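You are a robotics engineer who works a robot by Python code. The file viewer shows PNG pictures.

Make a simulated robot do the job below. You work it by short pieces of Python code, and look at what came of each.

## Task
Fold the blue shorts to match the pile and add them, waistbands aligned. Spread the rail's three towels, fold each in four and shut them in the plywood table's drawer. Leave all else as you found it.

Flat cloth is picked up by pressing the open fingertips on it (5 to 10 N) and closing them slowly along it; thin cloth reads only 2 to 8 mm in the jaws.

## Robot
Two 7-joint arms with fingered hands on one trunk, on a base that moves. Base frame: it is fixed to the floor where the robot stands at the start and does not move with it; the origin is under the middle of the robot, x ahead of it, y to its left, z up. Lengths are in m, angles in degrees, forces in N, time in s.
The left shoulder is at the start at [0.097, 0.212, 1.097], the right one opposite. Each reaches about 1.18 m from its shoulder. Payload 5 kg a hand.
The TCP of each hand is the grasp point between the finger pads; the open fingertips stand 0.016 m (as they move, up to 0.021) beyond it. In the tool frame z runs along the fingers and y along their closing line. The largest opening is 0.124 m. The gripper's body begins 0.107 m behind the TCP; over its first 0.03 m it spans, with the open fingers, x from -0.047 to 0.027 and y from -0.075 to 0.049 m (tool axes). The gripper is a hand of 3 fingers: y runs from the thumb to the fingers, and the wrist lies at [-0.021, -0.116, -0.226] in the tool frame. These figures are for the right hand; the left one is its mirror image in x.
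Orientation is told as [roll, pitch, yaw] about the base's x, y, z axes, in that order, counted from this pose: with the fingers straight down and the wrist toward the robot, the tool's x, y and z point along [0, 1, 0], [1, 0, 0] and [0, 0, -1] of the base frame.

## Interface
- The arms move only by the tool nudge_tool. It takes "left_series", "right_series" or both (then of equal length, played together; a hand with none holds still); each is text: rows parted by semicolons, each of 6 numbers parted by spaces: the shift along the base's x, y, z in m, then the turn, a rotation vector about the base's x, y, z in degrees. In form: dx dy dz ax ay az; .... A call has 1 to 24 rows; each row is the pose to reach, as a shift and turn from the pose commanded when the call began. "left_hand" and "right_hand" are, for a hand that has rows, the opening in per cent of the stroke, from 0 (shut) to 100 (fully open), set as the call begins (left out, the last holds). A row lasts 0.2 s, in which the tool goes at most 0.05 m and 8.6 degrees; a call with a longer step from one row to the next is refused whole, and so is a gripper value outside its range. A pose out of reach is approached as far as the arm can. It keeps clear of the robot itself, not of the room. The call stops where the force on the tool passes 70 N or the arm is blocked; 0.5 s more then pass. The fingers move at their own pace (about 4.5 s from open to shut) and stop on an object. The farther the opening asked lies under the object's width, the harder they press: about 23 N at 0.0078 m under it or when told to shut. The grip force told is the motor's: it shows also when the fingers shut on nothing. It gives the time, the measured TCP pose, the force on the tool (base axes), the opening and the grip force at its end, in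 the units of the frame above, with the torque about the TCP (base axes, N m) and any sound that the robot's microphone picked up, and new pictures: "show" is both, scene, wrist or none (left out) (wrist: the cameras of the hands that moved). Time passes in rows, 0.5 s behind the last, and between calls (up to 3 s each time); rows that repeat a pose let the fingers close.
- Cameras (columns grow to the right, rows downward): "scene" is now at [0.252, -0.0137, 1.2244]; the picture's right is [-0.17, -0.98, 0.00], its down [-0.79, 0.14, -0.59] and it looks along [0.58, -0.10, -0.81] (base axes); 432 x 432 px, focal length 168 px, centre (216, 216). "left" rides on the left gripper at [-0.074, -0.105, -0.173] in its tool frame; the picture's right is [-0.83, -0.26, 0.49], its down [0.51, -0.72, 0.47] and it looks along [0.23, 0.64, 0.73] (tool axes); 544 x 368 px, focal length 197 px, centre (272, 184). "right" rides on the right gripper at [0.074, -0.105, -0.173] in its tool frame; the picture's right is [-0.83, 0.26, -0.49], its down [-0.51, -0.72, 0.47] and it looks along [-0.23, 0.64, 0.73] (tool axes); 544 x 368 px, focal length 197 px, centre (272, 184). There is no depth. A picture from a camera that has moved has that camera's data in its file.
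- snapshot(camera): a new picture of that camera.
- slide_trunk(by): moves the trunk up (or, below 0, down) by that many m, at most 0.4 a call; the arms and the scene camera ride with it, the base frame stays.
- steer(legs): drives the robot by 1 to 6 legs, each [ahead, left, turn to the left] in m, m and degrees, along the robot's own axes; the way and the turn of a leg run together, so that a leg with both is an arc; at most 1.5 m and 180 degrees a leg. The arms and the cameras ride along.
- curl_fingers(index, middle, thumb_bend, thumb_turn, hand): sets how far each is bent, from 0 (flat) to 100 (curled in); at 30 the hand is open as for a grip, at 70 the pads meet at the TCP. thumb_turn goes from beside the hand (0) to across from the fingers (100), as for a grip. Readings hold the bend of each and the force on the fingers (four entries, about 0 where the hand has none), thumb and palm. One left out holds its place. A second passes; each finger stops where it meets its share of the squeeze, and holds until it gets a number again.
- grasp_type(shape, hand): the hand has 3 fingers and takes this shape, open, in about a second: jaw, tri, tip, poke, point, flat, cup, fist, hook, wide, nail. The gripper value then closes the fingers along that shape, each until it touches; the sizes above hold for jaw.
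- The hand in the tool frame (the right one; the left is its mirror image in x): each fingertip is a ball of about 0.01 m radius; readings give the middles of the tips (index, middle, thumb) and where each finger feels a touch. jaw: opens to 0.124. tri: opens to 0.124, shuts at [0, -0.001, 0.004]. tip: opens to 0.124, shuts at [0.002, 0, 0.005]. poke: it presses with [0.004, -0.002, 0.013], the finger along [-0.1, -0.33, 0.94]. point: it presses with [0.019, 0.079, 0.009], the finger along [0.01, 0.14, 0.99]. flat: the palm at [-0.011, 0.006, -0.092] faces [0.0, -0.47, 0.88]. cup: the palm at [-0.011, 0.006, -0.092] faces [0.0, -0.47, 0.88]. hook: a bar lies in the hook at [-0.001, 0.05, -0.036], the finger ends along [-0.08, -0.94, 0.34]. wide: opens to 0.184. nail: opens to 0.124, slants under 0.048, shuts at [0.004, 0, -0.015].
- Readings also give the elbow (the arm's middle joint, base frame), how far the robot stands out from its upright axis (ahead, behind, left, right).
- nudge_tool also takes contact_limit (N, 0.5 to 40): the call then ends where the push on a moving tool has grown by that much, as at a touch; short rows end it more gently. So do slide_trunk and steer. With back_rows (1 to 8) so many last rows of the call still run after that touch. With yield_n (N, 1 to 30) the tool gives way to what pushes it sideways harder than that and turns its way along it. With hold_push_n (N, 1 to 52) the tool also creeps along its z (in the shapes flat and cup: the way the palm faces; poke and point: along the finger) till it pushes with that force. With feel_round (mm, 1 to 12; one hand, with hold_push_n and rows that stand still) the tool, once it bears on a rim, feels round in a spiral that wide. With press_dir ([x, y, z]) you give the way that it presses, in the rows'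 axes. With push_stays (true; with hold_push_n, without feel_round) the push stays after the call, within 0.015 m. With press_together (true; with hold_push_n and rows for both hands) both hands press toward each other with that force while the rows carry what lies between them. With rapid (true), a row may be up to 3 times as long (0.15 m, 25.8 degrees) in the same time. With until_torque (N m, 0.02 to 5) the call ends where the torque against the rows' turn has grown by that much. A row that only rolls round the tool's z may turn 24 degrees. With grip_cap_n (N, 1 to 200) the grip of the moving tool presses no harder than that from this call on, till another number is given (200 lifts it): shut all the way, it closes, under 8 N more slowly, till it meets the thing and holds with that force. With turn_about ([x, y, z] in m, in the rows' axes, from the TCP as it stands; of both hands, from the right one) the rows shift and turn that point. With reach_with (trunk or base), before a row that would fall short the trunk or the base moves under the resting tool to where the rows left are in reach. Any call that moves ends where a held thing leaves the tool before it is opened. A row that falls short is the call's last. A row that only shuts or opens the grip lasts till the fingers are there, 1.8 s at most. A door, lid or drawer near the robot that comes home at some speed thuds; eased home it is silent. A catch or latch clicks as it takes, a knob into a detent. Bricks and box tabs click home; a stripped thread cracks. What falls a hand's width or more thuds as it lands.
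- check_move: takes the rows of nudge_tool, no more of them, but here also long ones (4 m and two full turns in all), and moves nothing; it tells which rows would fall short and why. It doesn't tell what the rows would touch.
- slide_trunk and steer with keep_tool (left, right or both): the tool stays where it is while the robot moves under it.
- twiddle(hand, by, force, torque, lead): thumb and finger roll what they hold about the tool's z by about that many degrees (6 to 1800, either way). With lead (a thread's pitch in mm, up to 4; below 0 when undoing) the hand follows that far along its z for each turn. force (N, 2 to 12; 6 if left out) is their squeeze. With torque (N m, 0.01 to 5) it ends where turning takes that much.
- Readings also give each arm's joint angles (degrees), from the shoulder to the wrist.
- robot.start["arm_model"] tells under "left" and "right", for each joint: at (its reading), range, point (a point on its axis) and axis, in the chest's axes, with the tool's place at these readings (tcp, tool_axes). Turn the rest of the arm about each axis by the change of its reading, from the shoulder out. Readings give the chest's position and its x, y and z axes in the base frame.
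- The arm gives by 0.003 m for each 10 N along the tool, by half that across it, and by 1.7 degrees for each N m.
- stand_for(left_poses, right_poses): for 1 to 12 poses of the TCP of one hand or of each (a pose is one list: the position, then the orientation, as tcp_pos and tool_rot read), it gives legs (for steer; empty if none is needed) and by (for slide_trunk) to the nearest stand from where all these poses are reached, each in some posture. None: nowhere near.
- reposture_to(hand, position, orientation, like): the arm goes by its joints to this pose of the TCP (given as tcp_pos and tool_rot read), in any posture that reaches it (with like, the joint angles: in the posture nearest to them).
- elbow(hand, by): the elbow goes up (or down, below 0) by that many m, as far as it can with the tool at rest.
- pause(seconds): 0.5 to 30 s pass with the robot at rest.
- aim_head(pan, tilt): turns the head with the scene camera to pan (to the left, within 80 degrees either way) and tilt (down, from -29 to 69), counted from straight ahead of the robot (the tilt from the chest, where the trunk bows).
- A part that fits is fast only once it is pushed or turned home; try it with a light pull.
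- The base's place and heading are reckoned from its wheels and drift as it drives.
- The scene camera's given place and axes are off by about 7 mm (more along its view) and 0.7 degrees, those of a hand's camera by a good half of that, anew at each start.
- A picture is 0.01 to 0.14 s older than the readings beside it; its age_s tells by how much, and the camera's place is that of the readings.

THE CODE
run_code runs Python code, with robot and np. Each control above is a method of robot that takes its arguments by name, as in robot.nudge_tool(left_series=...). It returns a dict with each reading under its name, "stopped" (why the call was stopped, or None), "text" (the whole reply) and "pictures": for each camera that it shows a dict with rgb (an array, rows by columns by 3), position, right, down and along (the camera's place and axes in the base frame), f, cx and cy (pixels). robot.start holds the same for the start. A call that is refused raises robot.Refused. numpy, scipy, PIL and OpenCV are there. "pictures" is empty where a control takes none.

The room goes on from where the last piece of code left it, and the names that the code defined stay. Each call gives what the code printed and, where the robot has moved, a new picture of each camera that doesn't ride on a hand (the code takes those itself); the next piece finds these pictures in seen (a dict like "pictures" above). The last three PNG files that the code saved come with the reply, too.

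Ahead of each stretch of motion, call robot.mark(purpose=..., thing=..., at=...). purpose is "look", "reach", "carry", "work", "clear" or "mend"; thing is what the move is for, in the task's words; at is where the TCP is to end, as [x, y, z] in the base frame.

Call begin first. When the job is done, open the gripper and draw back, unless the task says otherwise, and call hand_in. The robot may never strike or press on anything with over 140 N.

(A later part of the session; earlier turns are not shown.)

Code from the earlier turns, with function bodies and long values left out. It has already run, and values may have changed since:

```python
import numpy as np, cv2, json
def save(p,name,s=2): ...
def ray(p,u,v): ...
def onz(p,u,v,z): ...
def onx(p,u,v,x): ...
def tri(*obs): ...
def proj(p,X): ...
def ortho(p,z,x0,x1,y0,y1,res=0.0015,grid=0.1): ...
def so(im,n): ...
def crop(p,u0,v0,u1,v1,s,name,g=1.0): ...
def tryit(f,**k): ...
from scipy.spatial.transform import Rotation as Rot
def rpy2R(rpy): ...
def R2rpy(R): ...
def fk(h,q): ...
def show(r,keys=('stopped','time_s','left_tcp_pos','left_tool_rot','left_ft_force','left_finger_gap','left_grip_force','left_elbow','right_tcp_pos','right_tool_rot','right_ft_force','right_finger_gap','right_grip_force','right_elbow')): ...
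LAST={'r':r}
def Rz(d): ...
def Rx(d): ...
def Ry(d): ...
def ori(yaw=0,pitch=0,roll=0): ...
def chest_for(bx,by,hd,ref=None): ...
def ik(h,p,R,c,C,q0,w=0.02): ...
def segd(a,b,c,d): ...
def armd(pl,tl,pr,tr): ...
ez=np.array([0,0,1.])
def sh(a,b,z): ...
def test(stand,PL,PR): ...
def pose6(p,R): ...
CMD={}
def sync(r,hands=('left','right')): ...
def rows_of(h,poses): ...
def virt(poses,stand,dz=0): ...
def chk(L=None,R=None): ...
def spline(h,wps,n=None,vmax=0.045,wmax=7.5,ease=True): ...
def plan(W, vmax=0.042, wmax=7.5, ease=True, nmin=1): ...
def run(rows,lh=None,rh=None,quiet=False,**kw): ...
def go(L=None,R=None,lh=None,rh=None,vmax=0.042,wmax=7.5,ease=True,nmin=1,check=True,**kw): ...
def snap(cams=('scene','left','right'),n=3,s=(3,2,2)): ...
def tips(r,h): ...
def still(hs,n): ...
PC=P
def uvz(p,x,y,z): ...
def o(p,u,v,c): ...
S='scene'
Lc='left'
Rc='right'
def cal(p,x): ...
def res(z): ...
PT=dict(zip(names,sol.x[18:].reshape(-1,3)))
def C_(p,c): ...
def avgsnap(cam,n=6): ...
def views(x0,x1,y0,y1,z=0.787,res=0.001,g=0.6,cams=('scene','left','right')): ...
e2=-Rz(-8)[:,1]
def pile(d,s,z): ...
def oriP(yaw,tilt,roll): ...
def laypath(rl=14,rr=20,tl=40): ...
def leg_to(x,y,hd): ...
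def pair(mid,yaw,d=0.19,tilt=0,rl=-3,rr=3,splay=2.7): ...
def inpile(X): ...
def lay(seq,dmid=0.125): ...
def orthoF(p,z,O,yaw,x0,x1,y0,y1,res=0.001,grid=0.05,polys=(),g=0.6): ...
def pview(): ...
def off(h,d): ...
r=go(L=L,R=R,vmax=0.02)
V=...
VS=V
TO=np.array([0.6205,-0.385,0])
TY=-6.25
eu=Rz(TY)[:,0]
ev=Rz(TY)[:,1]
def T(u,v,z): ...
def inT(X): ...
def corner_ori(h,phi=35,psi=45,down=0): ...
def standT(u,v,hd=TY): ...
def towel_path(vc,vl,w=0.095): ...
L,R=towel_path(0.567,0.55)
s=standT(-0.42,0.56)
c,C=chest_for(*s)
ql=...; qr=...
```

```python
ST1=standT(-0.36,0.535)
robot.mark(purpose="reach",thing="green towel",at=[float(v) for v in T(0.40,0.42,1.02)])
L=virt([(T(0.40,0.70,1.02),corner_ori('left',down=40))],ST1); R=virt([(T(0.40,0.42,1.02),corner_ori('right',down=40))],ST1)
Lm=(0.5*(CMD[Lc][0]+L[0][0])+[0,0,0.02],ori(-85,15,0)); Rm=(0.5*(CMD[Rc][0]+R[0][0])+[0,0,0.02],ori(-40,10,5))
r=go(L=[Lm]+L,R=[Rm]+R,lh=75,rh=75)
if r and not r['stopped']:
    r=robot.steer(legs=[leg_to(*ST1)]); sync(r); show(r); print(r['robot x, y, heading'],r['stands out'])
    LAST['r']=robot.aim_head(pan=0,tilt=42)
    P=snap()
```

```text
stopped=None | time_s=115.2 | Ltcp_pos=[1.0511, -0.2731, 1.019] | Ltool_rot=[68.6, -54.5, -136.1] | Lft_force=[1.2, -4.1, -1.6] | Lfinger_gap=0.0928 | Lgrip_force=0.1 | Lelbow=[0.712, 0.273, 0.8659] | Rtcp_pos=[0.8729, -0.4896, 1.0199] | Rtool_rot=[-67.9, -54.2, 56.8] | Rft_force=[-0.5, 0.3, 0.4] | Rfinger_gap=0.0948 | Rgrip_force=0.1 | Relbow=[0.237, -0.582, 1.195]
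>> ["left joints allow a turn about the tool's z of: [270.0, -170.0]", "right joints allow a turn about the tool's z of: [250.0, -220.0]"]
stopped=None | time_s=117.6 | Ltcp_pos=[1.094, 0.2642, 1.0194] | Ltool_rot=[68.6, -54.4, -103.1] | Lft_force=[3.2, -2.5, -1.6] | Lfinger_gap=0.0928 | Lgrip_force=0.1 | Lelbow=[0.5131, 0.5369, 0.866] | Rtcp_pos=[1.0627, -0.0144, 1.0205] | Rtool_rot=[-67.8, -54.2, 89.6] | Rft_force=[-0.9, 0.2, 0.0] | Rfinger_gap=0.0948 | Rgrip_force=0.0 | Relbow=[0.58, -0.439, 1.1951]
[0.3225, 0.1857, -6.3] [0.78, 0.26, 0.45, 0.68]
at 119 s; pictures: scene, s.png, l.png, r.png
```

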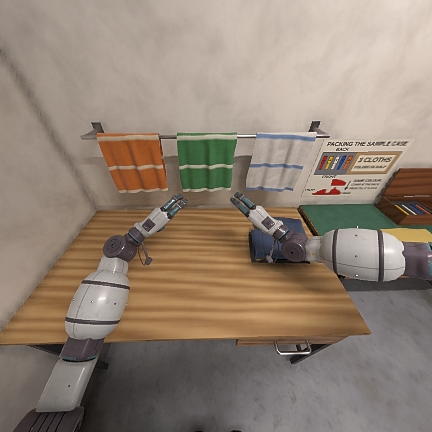

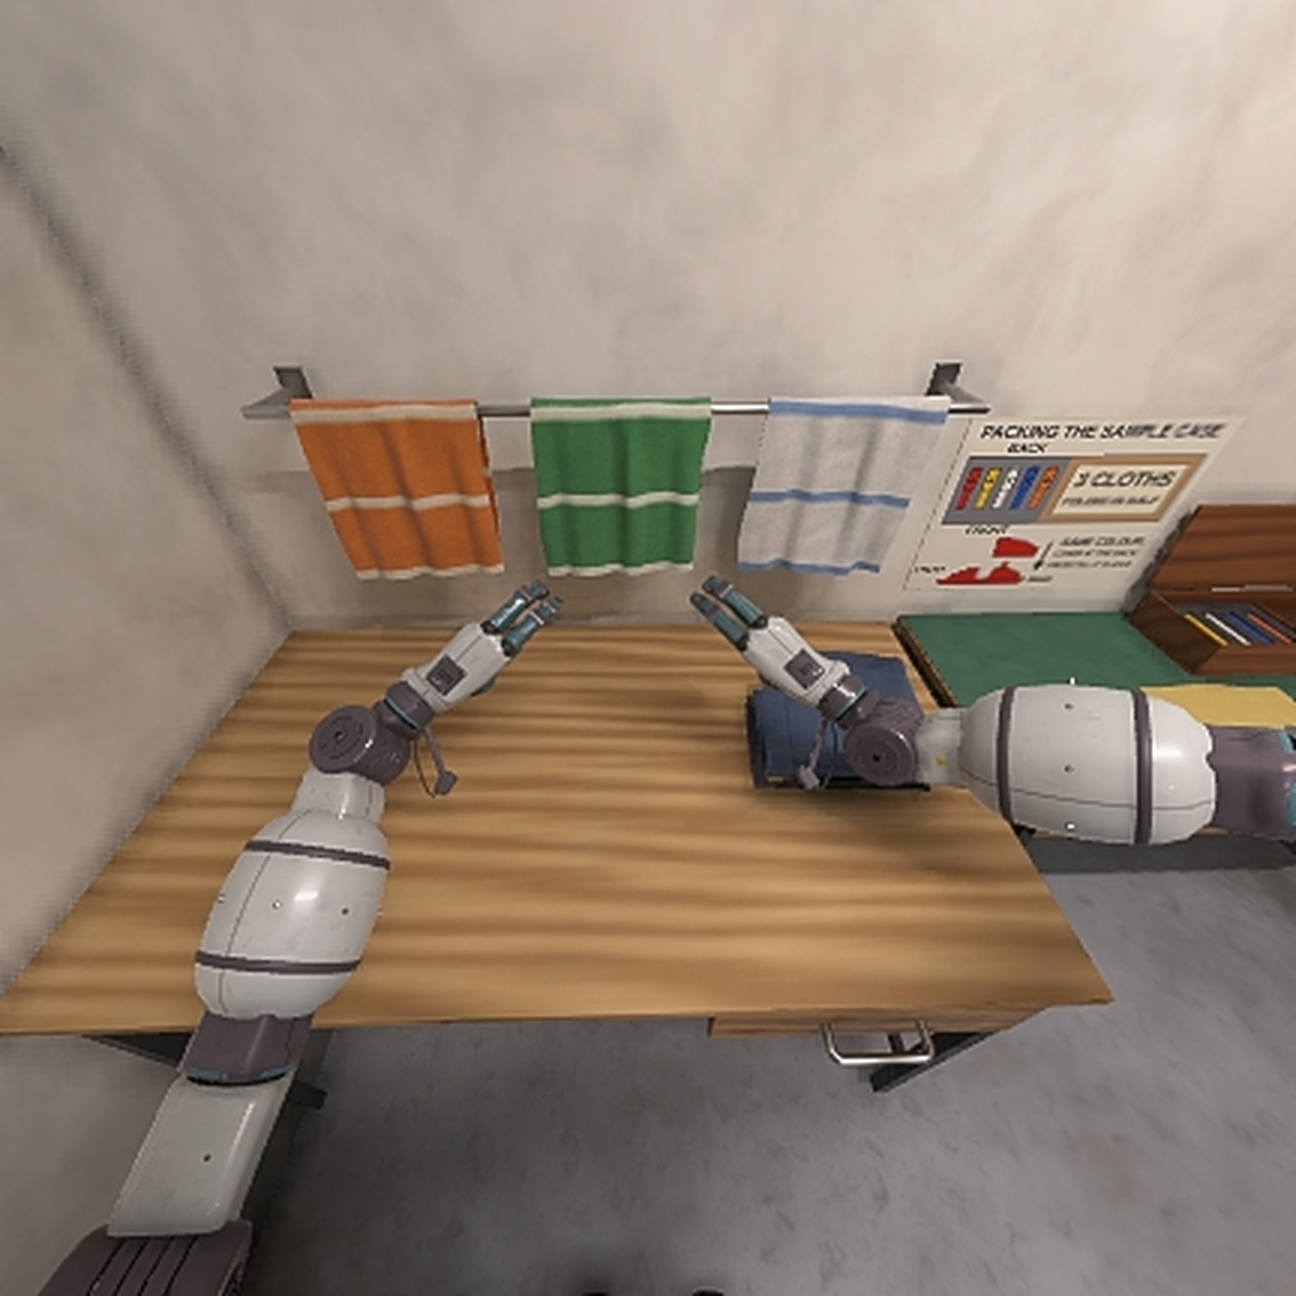

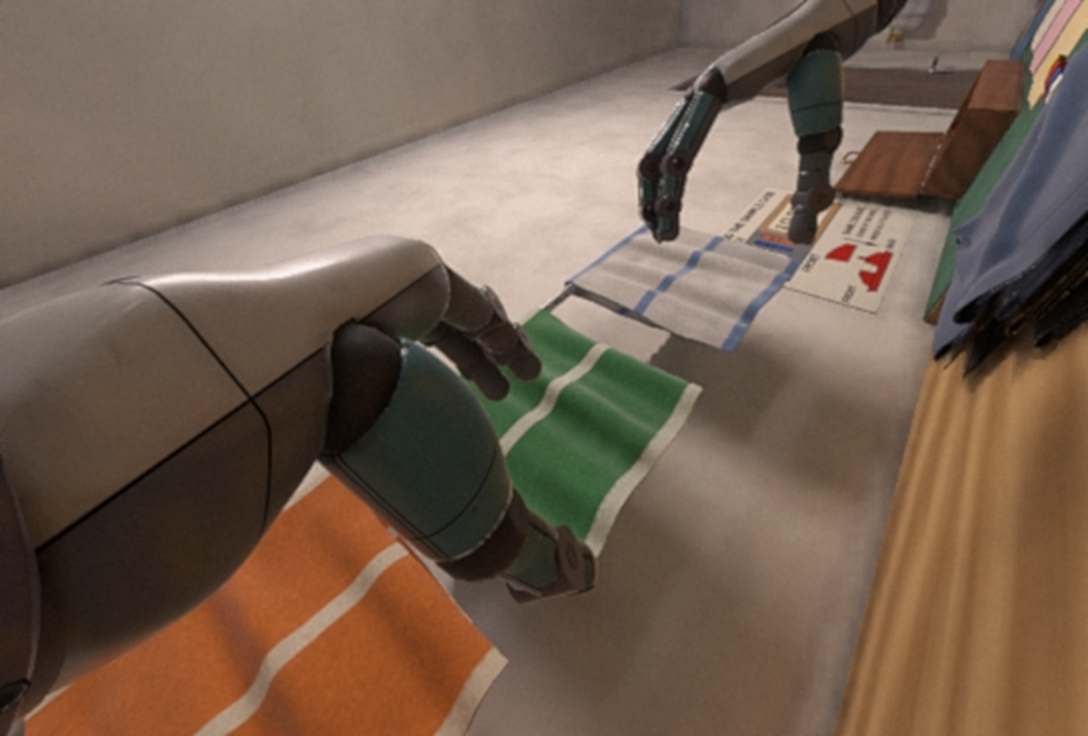

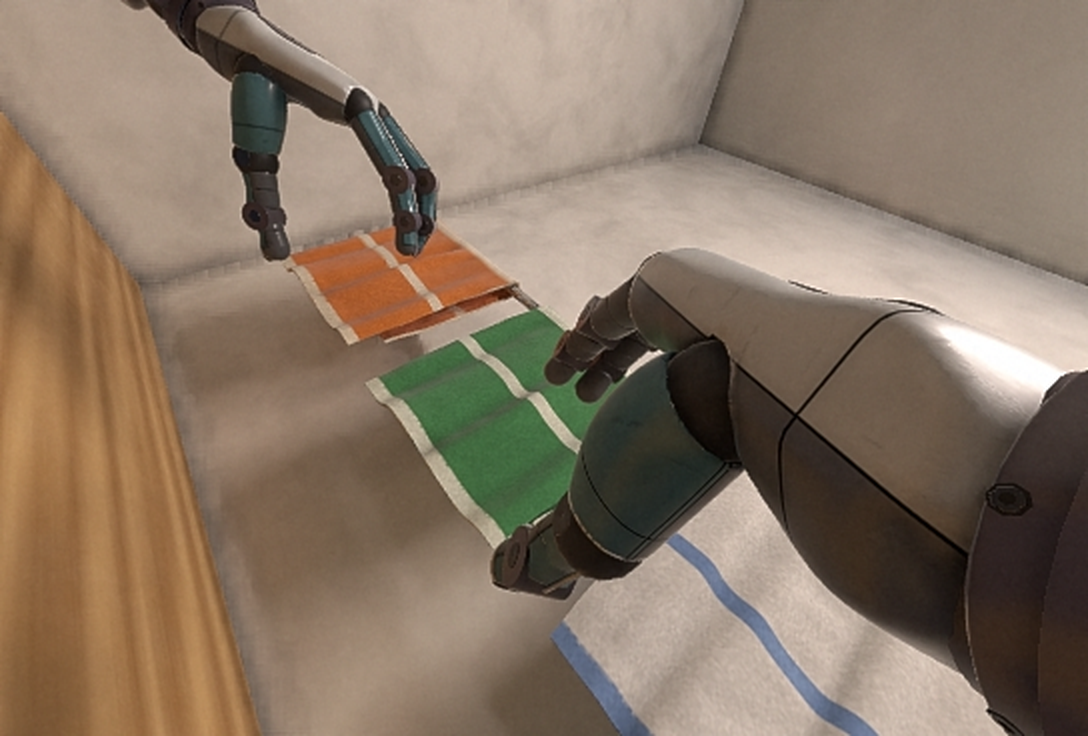

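```python
PH=P
gBL,e=tri((P[S],549/3,578/3),(P[Rc],365/2,384/2)); print('gBL',inT(gBL),e)
gBR,e=tri((P[S],693/3,568/3),(P[Lc],702/2,388/2)); print('gBR',inT(gBR),e)
X,e=tri((P[Lc],508/2,660/2),(P[Rc],348/2,345/2),(P[S],503/3,570/3)); print('oBR',inT(X),e)
X,e=tri((P[Lc],733/2,352/2),(P[Rc],551/2,636/2),(P[S],737/3,570/3)); print('wBL',inT(X),e)
crop(P[Lc],440,0,544,200,5,'a.png',0.6)
robot.mark(purpose="reach",thing="green towel",at=[float(v) for v in T(0.568,0.47,1.02)])
r=robot.elbow(hand='left',by=0.17); sync(r); show(r); print(r['left_joint angles'],r['right_joint angles'])
```

```text
gBL [0.5773 0.6943 0.9819] [0.0014, 0.0014]
gBR [0.5745 0.4478 0.9999] [0.0006, 0.0006]
oBR [0.5768 0.77   0.9979] [0.0062, 0.0064, 0.001]
wBL [0.5784 0.3681 0.9938] [0.0007, 0.0035, 0.004]
stopped=None | time_s=120.5 | Ltcp_pos=[1.0948, 0.2638, 1.0194] | Ltool_rot=[68.8, -54.5, -103.3] | Lft_force=[3.0, -2.7, -1.6] | Lfinger_gap=0.0928 | Lgrip_force=0.1 | Lelbow=[0.5439, 0.6669, 0.945] | Rtcp_pos=[1.063, -0.0148, 1.0201] | Rtool_rot=[-67.8, -54.2, 89.6] | Rft_force=[-1.0, 0.1, 0.0] | Rfinger_gap=0.0948 | Rgrip_force=0.0 | Relbow=[0.5799, -0.4389, 1.194]
[33.1, 39.4, -21.6, 103.2, 161.9, -21.7, -150.4] [89.8, 56.2, -104.1, 105.1, -97.0, -45.6, 132.0]
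at 120 s; pictures: scene, a.png
```

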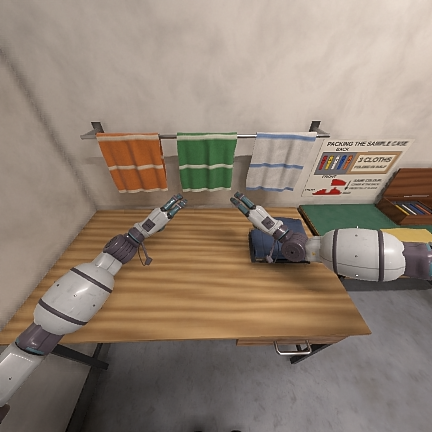

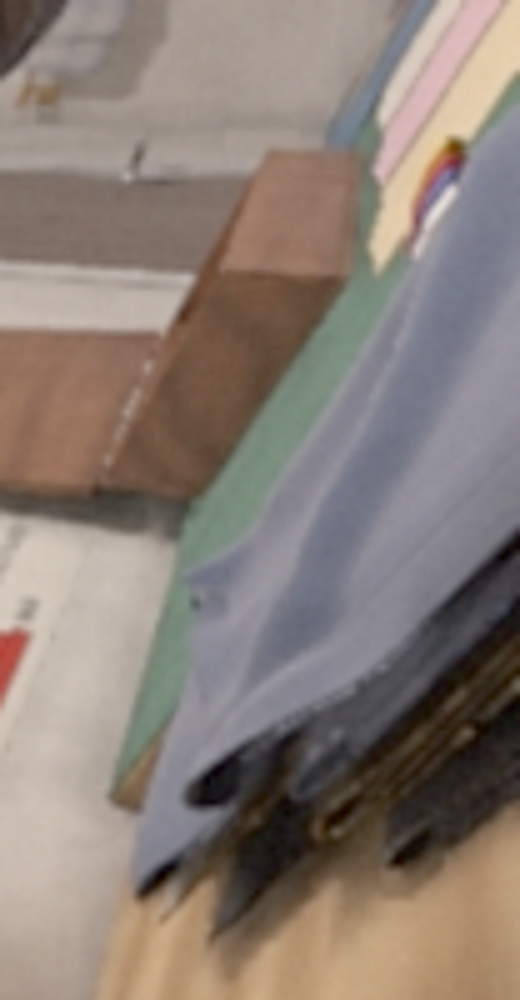

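```python
c,C=np.array(LAST['r']['chest position']),np.array(LAST['r']['chest axes']).T
for h,v in ((Lc,0.715),(Rc,0.425)):
    p,Rm=T(0.45,v,1.03),corner_ori(h,down=25)
    q,e,pts=ik(h,p,Rm,c,C,np.array([62,38,-50,90,20,45,-10.]),w=0.1); print(h,q.round(0),e,inT(pts[3]),inT(pts[5]))
    r=tryit(robot.reposture_to,hand=h,position=[float(x) for x in p],orientation=[float(x) for x in R2rpy(Rm)],like=[float(x) for x in q])
    if r: sync(r); show(r); print(r[h+'_joint angles'])
```

```text
left [ 50.  47. -46.  90.  25.  40. -14.] 0.07151989654506911 [-0.1129  1.0765  1.0201] [0.2822 0.8887 0.9499]
stopped=None | time_s=124.9 | Ltcp_pos=[1.1453, 0.2763, 1.0301] | Ltool_rot=[91.9, -50.1, -121.7] | Lft_force=[3.3, -3.0, -1.9] | Lfinger_gap=0.0928 | Lgrip_force=0.1 | Lelbow=[0.626, 0.6981, 1.0219] | Rtcp_pos=[1.063, -0.0151, 1.0203] | Rtool_rot=[-67.8, -54.2, 89.6] | Rft_force=[-0.6, 0.1, 0.1] | Rfinger_gap=0.0948 | Rgrip_force=0.1 | Relbow=[0.58, -0.439, 1.195]
[50.5, 47.3, -46.3, 89.7, 25.4, 40.4, -14.3]
right [ 50.  41. -45.  92.  23.  34. -18.] 0.10783019239181295 [-0.0978  0.0271  0.9898] [0.2823 0.2513 0.95  ]
stopped=None | time_s=126.2 | Ltcp_pos=[1.145, 0.2763, 1.0301] | Ltool_rot=[91.9, -50.1, -121.6] | Lft_force=[3.4, -2.7, -1.5] | Lfinger_gap=0.0928 | Lgrip_force=0.0 | Lelbow=[0.626, 0.6981, 1.0219] | Rtcp_pos=[1.1139, -0.0115, 1.0298] | Rtool_rot=[-91.7, -50.1, 109.0] | Rft_force=[-1.2, 0.1, 0.3] | Rfinger_gap=0.0948 | Rgrip_force=0.2 | Relbow=[0.6341, -0.4002, 1.1839]
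[91.5, 48.1, -107.7, 91.9, -105.7, -59.2, 133.2]
at 126 s; pictures: scene
```

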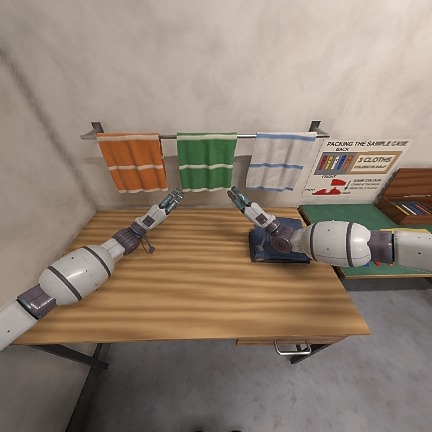

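```python
u,v=proj(VS[S],pile(0.218,0.017,0.82)); X,e=tri((VS[S],u,v),(PH[Lc],478,158)); print('blue waist far corner',inT(X),e)
u,v=proj(VS[S],pile(0.265,0.285,0.82)); X,e=tri((VS[S],u,v),(PH[Lc],478,115)); print('blue fold far corner',inT(X),e)
def co(h,down=0): return corner_ori(h,phi=30,psi=63,down=down)
def parts(h,p,Rm):
    s=1 if h=='right' else -1
    return {k:inT(p+Rm@np.array([s*a,b,c_])).round(3) for k,(a,b,c_) in dict(cam=(0.074,-0.105,-0.173),wrist=(-0.021,-0.116,-0.226),thumb=(0,-0.057,0.003),index=(0.009,0.057,0.005),middle=(-0.016,0.057,0.005),knuckle=(0,0.05,-0.1)).items()}
gR=T(0.572,0.4478+0.028,1.0+0.024); gL=T(0.575,0.6943-0.028,0.982+0.025)
print(parts(Rc,gR,co(Rc))); print(parts(Lc,gL,co(Lc)))
def towel_seq(vc,vl,w):
    seq=[(0.45,vc,1.08,12),(0.36,vc,1.22,35),(0.33,vc,1.42,55),(0.33,vl,1.62,60),(0.46,vl,1.38,55),(0.52,vl,1.28,50),(0.28,vl,1.04,60),(0.05,vl,0.82,75)]
    return [(T(u,v+w,z),co(Lc,d)) for u,v,z,d in seq],[(T(u,v-w,z),co(Rc,d)) for u,v,z,d in seq]
L,R=towel_seq(0.57,0.545,0.095)
chk([(gL-0.05*co(Lc)[:,2],co(Lc)),(gL,co(Lc))]+L,[(gR-0.05*co(Rc)[:,2],co(Rc)),(gR,co(Rc))]+R)
ql=np.array(LAST['r']['left_joint angles']); qr=np.array(LAST['r']['right_joint angles'])
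for (pl,Rl),(pr,Rr) in zip([(gL,co(Lc))]+L,[(gR,co(Rc))]+R):
    ql,el,a=ik('left',pl,Rl,c,C,ql); qr,er,b=ik('right',pr,Rr,c,C,qr)
    print('  err %.0f %.0f'%(el,er),'Lel',inT(a[3]).round(2),'Lw',inT(a[5]).round(2),'Rel',inT(b[3]).round(2),ql.round(0),qr.round(0))
```

```text
blue waist far corner [0.4824 0.3261 0.8347] [0.0029, 0.0029]
blue fold far corner [0.5146 0.0657 0.8386] [0.0038, 0.0038]
{'cam': array([0.475, 0.351, 0.878]), 'wrist': array([0.434, 0.276, 0.946]), 'thumb': array([0.603, 0.433, 1.002]), 'index': array([0.548, 0.526, 1.04 ]), 'middle': array([0.548, 0.515, 1.062]), 'knuckle': array([0.46 , 0.47 , 1.021])}
{'cam': array([0.478, 0.791, 0.861]), 'wrist': array([0.437, 0.866, 0.929]), 'thumb': array([0.606, 0.709, 0.985]), 'index': array([0.551, 0.616, 1.023]), 'middle': array([0.551, 0.627, 1.045]), 'knuckle': array([0.463, 0.672, 1.004])}
every row is in reach
  err 0 0 Lel [0.02 0.97 1.04] Lw [0.44 0.87 0.93] Rel [0.1  0.1  1.18] [ 69.  32. -57.  57.   6.  58. -23.] [  95.   31. -112.   62. -120.  -65.  131.]
  err 0 0 Lel [-0.08  1.1   1.07] Lw [0.3  0.86 1.03] Rel [ 0.03 -0.01  1.24] [ 61.  51. -55.  95.  15.  33. -17.] [ 102.   48. -112.   96. -110.  -47.  122.]
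  err 0 0 Lel [-0.11  1.18  1.22] Lw [0.2  0.86 1.24] Rel [-0.04 -0.08  1.34] [ 84.  68. -68. 119.  26.   8.   8.] [ 120.   60. -111.  121.  -80.  -21.  121.]
  err 0 0 Lel [-0.15  1.15  1.51] Lw [0.19 0.86 1.49] Rel [-0.09 -0.07  1.49] [ 169.   61. -137.  117.   25.   11.   58.] [ 154.   58. -118.  119.  -62.    3.  145.]
  err 0 0 Lel [-0.13  1.11  1.57] Lw [0.19 0.84 1.7 ] Rel [-0.09 -0.04  1.53] [ 170.   53. -119.  101.  -23.   25.  124.] [ 158.   54. -103.  101.  -44.   28.  142.]
  err 0 0 Lel [-0.02  1.12  1.41] Lw [0.32 0.84 1.45] Rel [-0.01 -0.05  1.38] [ 131.   56. -101.  100.  -25.   15.   96.] [125.  54. -92. 100. -46.  15. 115.]
  err 0 0 Lel [0.02 1.1  1.3 ] Lw [0.37 0.84 1.34] Rel [ 0.03 -0.02  1.27] [109.  52. -85.  93. -23.  16.  78.] [103.  50. -77.  93. -43.  16.  95.]
  err 0 0 Lel [-0.14  1.18  1.19] Lw [0.14 0.84 1.12] Rel [-0.11 -0.1   1.2 ] [ 73.  69. -73. 124. -28.   1.  70.] [ 82.  66. -83. 124. -48.  -4.  92.]
  err 0 0 Lel [-0.2   1.19  1.17] Lw [-0.06  0.84  0.93] Rel [-0.19 -0.12  1.15] [ 59.  73. -96. 130. -94. -18. 124.] [ 59.  70. -96. 130. -83. -18. 112.]
at 126 s; pictures: scene
```

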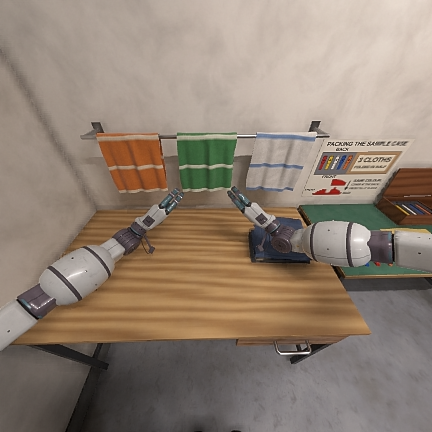

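```python
robot.mark(purpose="reach",thing="green towel",at=[float(v) for v in gR])
def approach(h,g): 
    Rm=co(h); return [(g-0.055*Rm[:,2]-0.008*Rm[:,1],Rm),(g,Rm)]
r=go(L=approach(Lc,gL),R=approach(Rc,gR),lh=66,rh=66,vmax=0.018,wmax=5)
if r: P=snap()
```

```text
stopped=None | time_s=128.5 | Ltcp_pos=[1.2654, 0.2153, 1.0066] | Ltool_rot=[104.4, -23.2, -129.1] | Lft_force=[3.4, -3.3, -2.0] | Lfinger_gap=0.082 | Lgrip_force=0.1 | Lelbow=[0.7459, 0.575, 1.0349] | Rtcp_pos=[1.2417, 0.0259, 1.0241] | Rtool_rot=[-104.7, -23.1, 116.8] | Rft_force=[-1.2, 0.2, 0.2] | Rfinger_gap=0.0816 | Rgrip_force=0.1 | Relbow=[0.7301, -0.2949, 1.1739]
>> ["left joints allow a turn about the tool's z of: [280.0, -190.0]", "right joints allow a turn about the tool's z of: [70.0, -120.0]"]
at 129 s; pictures: scene, s.png, l.png, r.png
```

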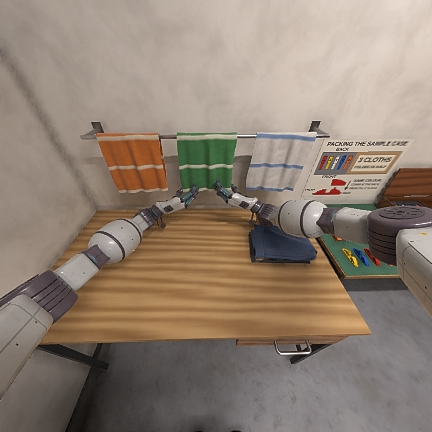

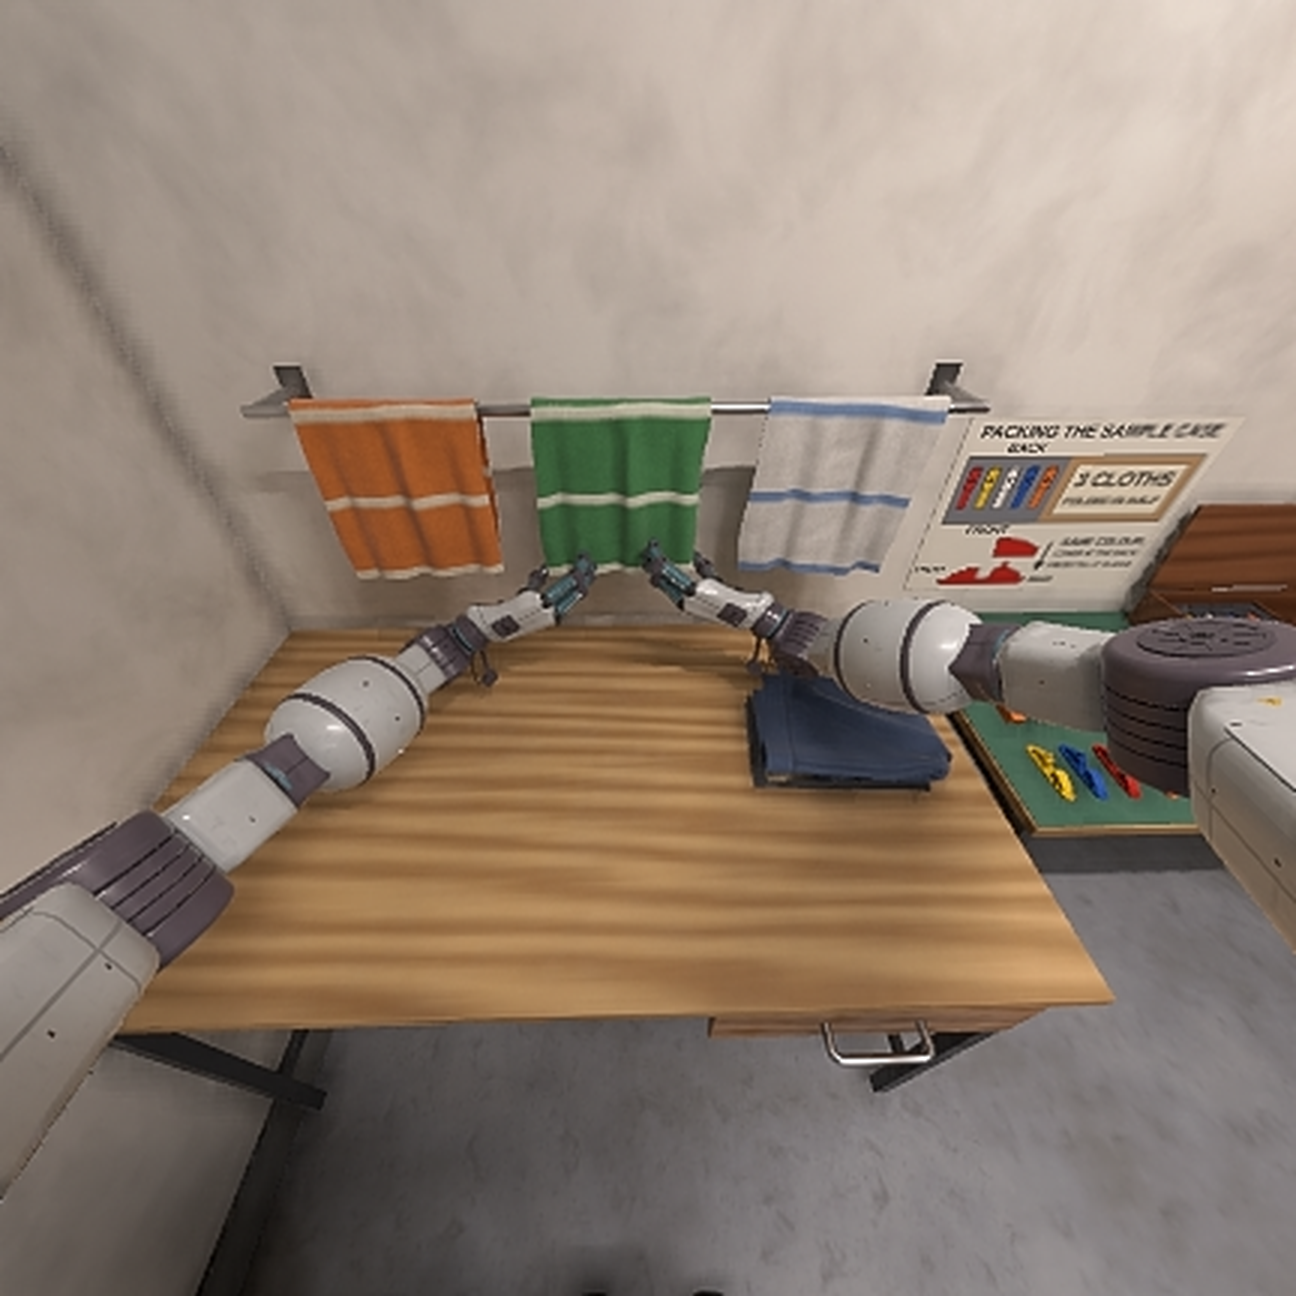

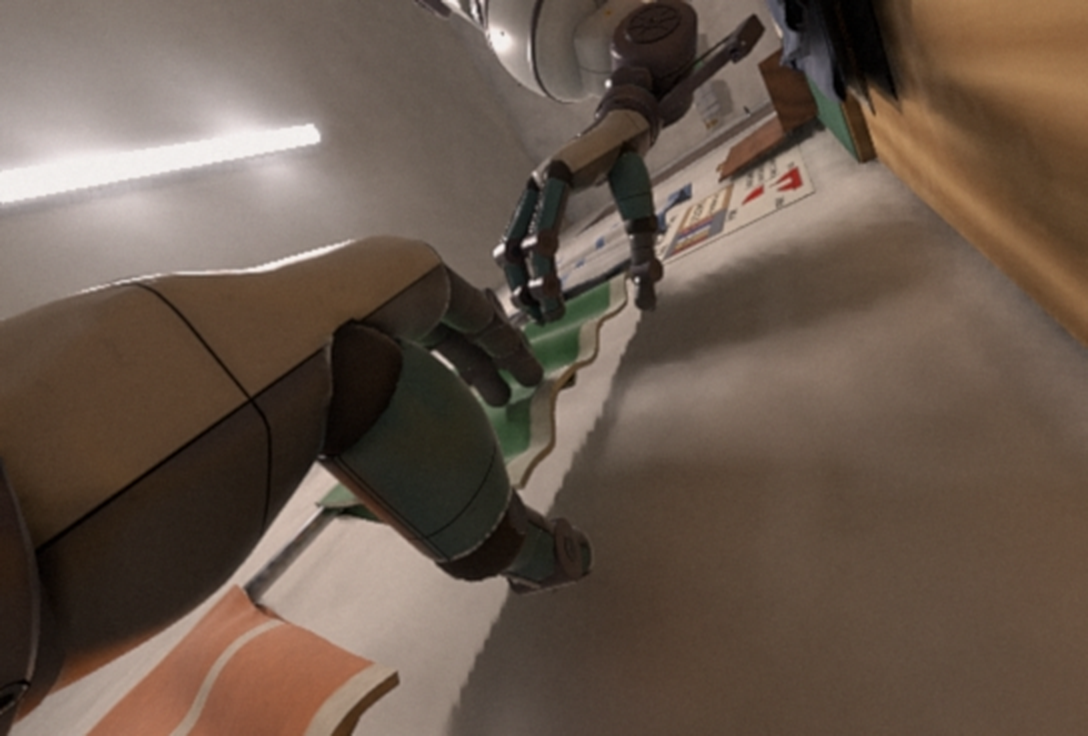

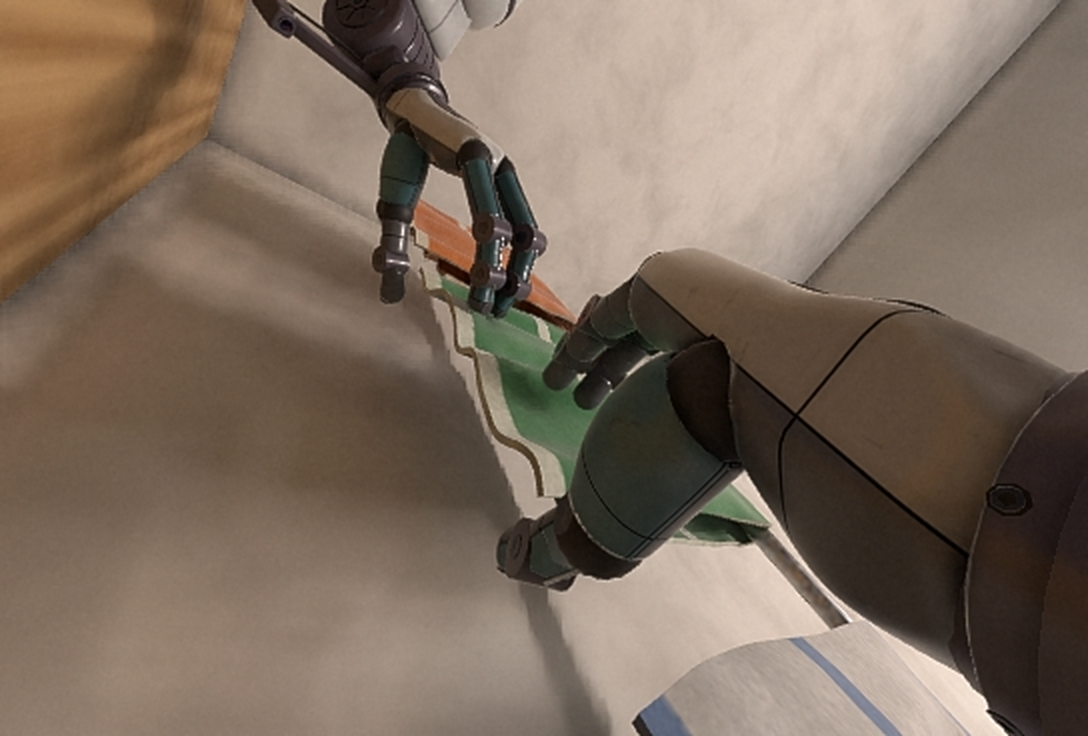

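```python
def intool(h,X): r=LAST['r']; return rpy2R(r[h+'_tool_rot']).T@(np.array(X)-np.array(r[h+'_tcp_pos']))
X,e=tri((P[Rc],541/2,497/2),(P[Lc],627/2,280/2)); print('R corner',inT(X),intool(Rc,X),e)
X,e=tri((P[Rc],420/2,272/2),(P[Lc],520/2,487/2)); print('L corner',inT(X),intool(Lc,X),e)
crop(P[Rc],170,90,330,300,5,'a.png',0.6); crop(P[Lc],210,90,370,300,5,'b.png',0.6)
```

```text
R corner [0.5814 0.4506 1.0089] [ 0.0019 -0.03   -0.0074] [0.0009, 0.0009]
L corner [0.5776 0.6969 0.9925] [ 0.0011 -0.0296 -0.0149] [0.0042, 0.0042]
at 129 s; pictures: a.png, b.png
```

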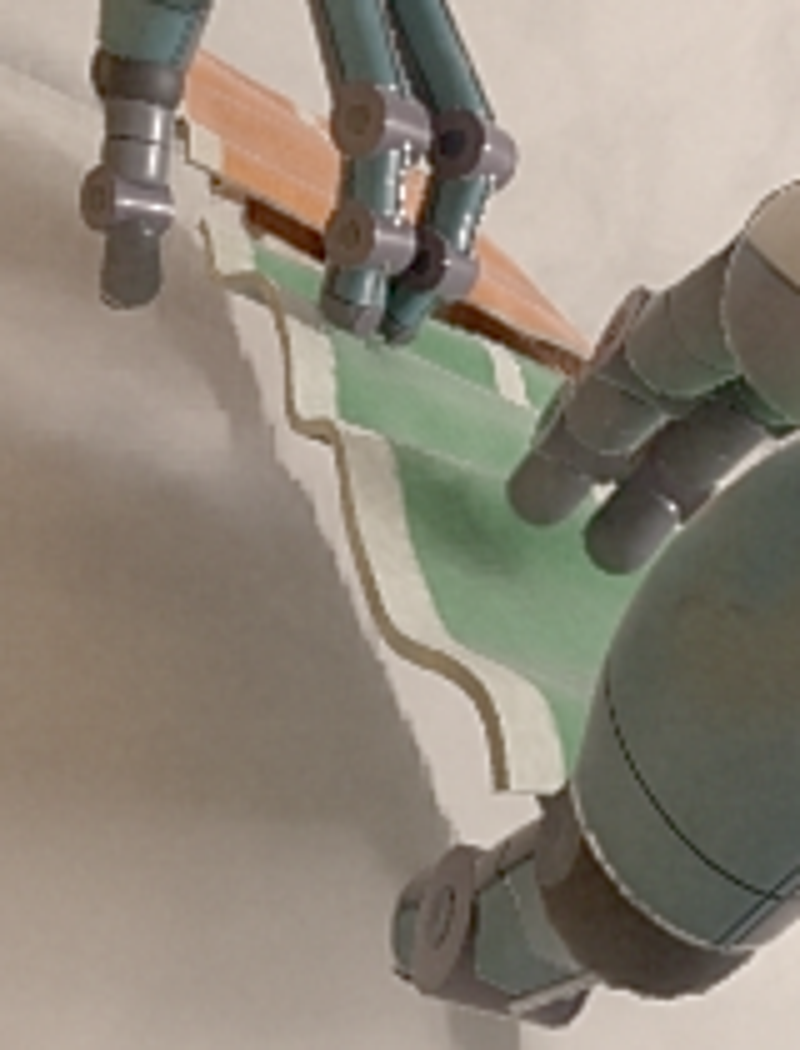

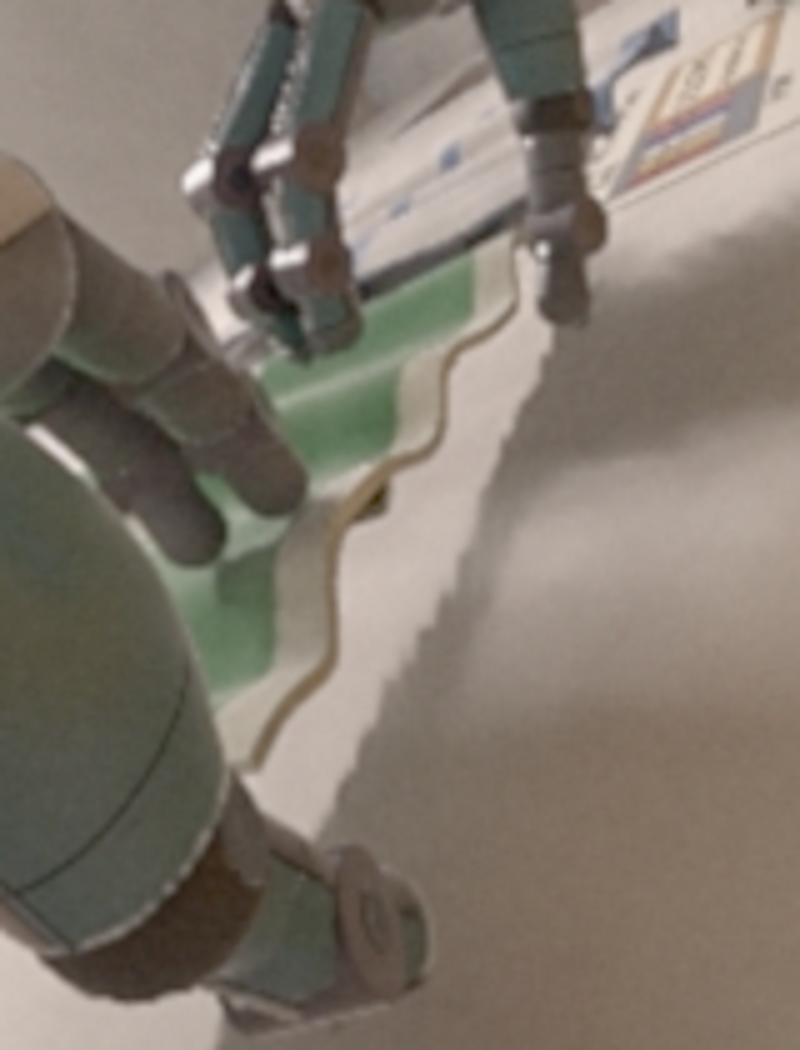

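```python
robot.mark(purpose="reach",thing="green towel",at=[float(v) for v in gR+0.013*co(Rc)[:,2]])
adv={Lc:0.008,Rc:0.013}
rows={h:[(CMD[h][0]+adv[h]*t*co(h)[:,2]+0.002*t*ez,CMD[h][1]) for t in (0.6,1,1,1,1,1,1,1,1,1,1,1,1)] for h in (Lc,Rc)}
r=run(rows,lh=0,rh=0); print(r['left_fingertips'],r['right_fingertips'])
P=snap()
crop(P[Rc],150,60,330,300,4,'a.png',0.6); crop(P[Lc],210,60,390,300,4,'b.png',0.6); crop(P[S],160,125,260,215,9,'c.png',0.7)
```

```text
stopped=None | time_s=131.6 | Ltcp_pos=[1.2715, 0.2114, 1.0111] | Ltool_rot=[104.4, -23.2, -129.0] | Lft_force=[3.3, -3.2, -1.8] | Lfinger_gap=0.0 | Lgrip_force=0.1 | Lelbow=[0.751, 0.5689, 1.0381] | Rtcp_pos=[1.2528, 0.0303, 1.0293] | Rtool_rot=[-104.7, -23.2, 116.8] | Rft_force=[-1.0, 0.2, 0.1] | Rfinger_gap=0.0 | Rgrip_force=16.5 | Relbow=[0.736, -0.285, 1.1739]
>> ["left joints allow a turn about the tool's z of: [280.0, -190.0]", "right joints allow a turn about the tool's z of: [60.0, -120.0]"]
[[-0.0088, 0.0105, 0.0056], [0.0167, 0.0058, 0.0062], [-0.0004, -0.0113, 0.0049]] [[0.0097, 0.0054, 0.0058], [-0.016, 0.0048, 0.0061], [-0.0002, -0.0145, 0.0046]]
at 133 s; pictures: scene, a.png, b.png, c.png
```

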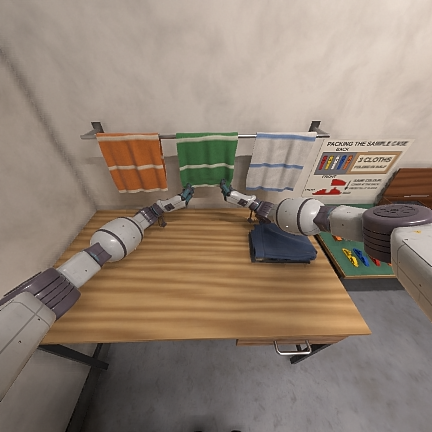

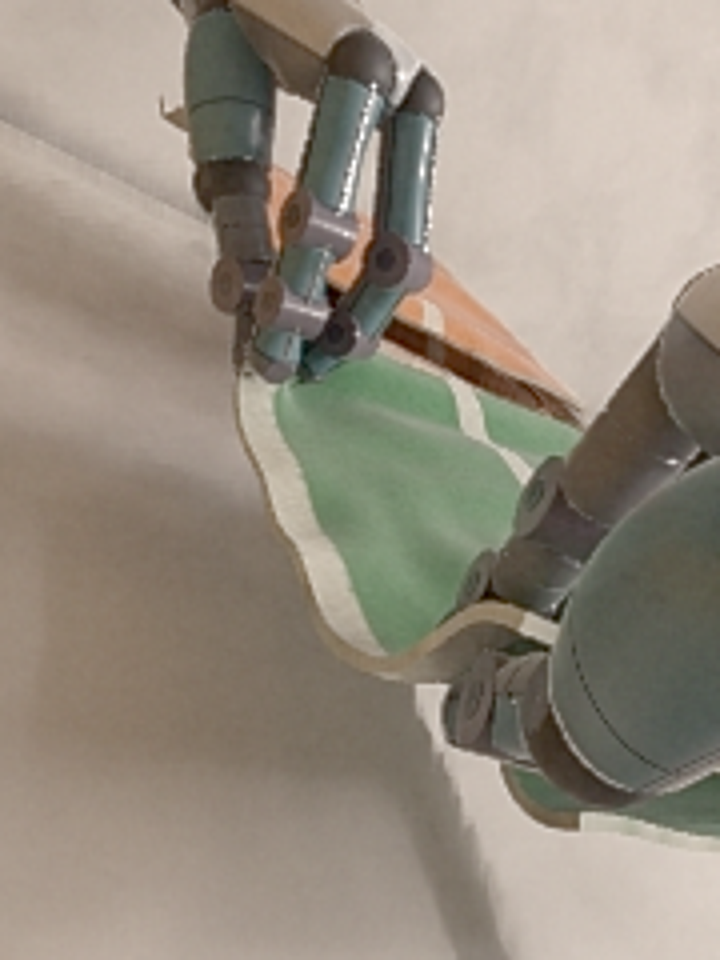

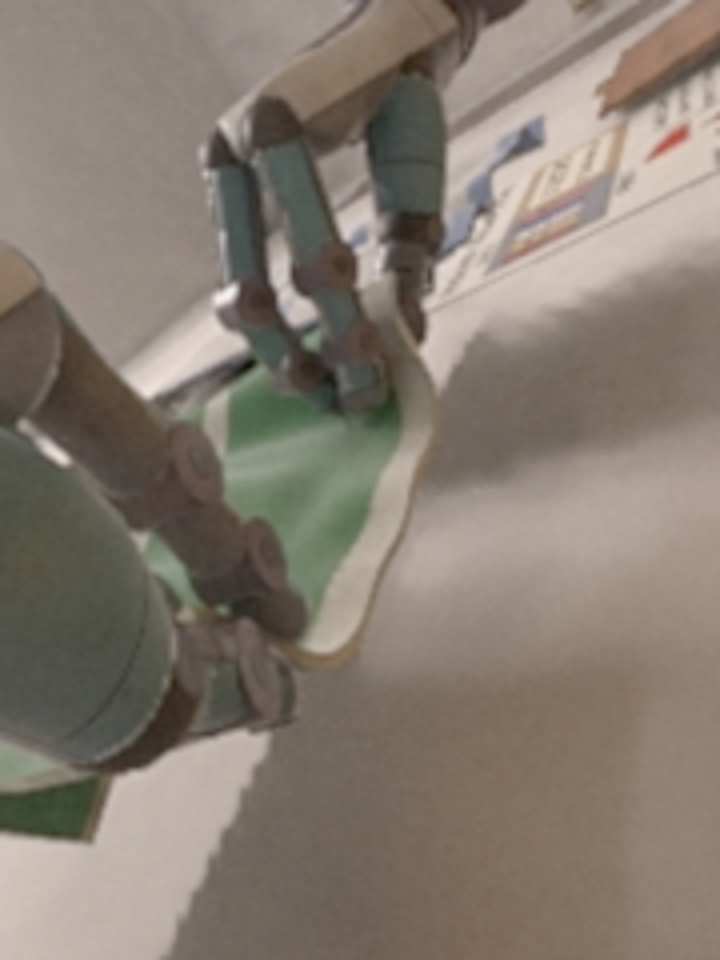

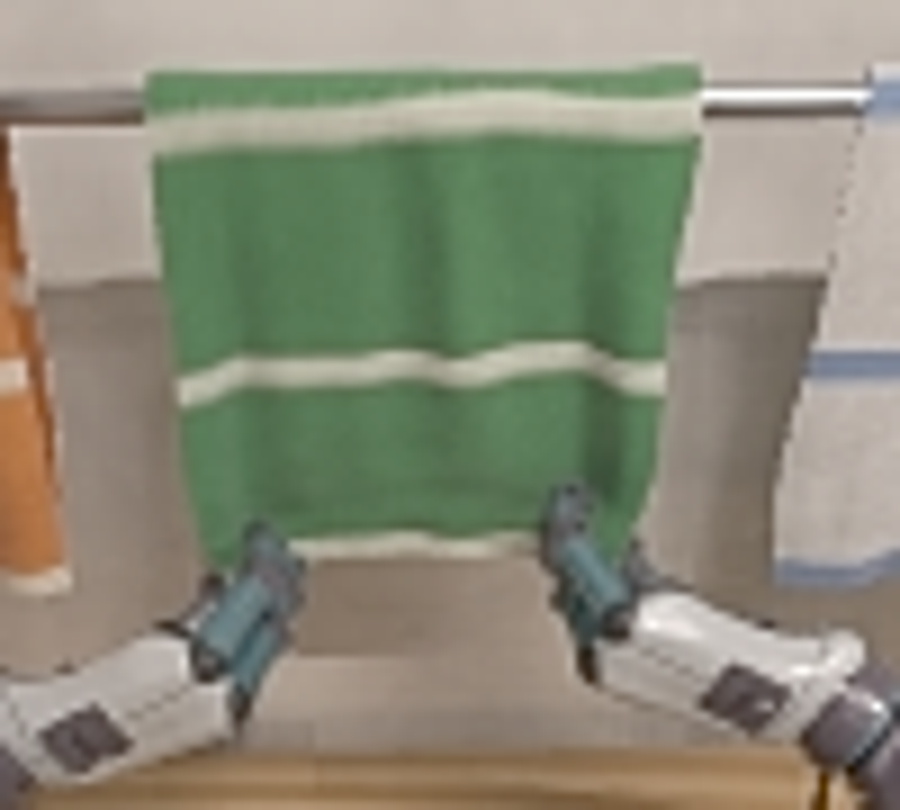

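```python
q=robot.snapshot(camera='scene'); show(q)
robot.mark(purpose="carry",thing="green towel",at=[float(v) for v in T(0.35,0.43,1.62)])
def seqp(seq): return [(T(u,v+w,z),co(Lc,d)) for u,v,z,d,w in seq],[(T(u,v-w,z),co(Rc,d)) for u,v,z,d,w in seq]
L,R=seqp([(0.52,0.565,1.04,6,0.098),(0.43,0.55,1.11,20,0.102),(0.38,0.54,1.23,36,0.103)])
r=go(L=L,R=R,vmax=0.03,wmax=6)
if r:
    print(inT(r['left_elbow']),r['left_joint angles'],r['right_joint angles']); P=snap()
```

```text
stopped=None
stopped=None | time_s=135.3 | Ltcp_pos=[1.0668, 0.2115, 1.229] | Ltool_rot=[65.7, -37.8, -109.3] | Lft_force=[2.1, -8.4, -1.8] | Lfinger_gap=0.0 | Lgrip_force=23.0 | Lelbow=[0.6641, 0.7782, 1.2251] | Rtcp_pos=[1.045, 0.0101, 1.229] | Rtool_rot=[-65.8, -37.9, 96.7] | Rft_force=[0.6, 6.0, 0.3] | Rfinger_gap=0.0 | Rgrip_force=23.3 | Relbow=[0.5499, -0.4691, 1.3291]
>> ["left joints allow a turn about the tool's z of: [230.0, -190.0]", "right joints allow a turn about the tool's z of: [190.0, -60.0]"]
[-0.0833  1.161   1.2251] [87.6, 64.6, -70.1, 117.2, 19.0, 5.9, 16.0] [118.4, 63.1, -107.2, 117.5, -97.9, -17.1, 139.9]
at 136 s; pictures: scene, s.png, l.png, r.png
```

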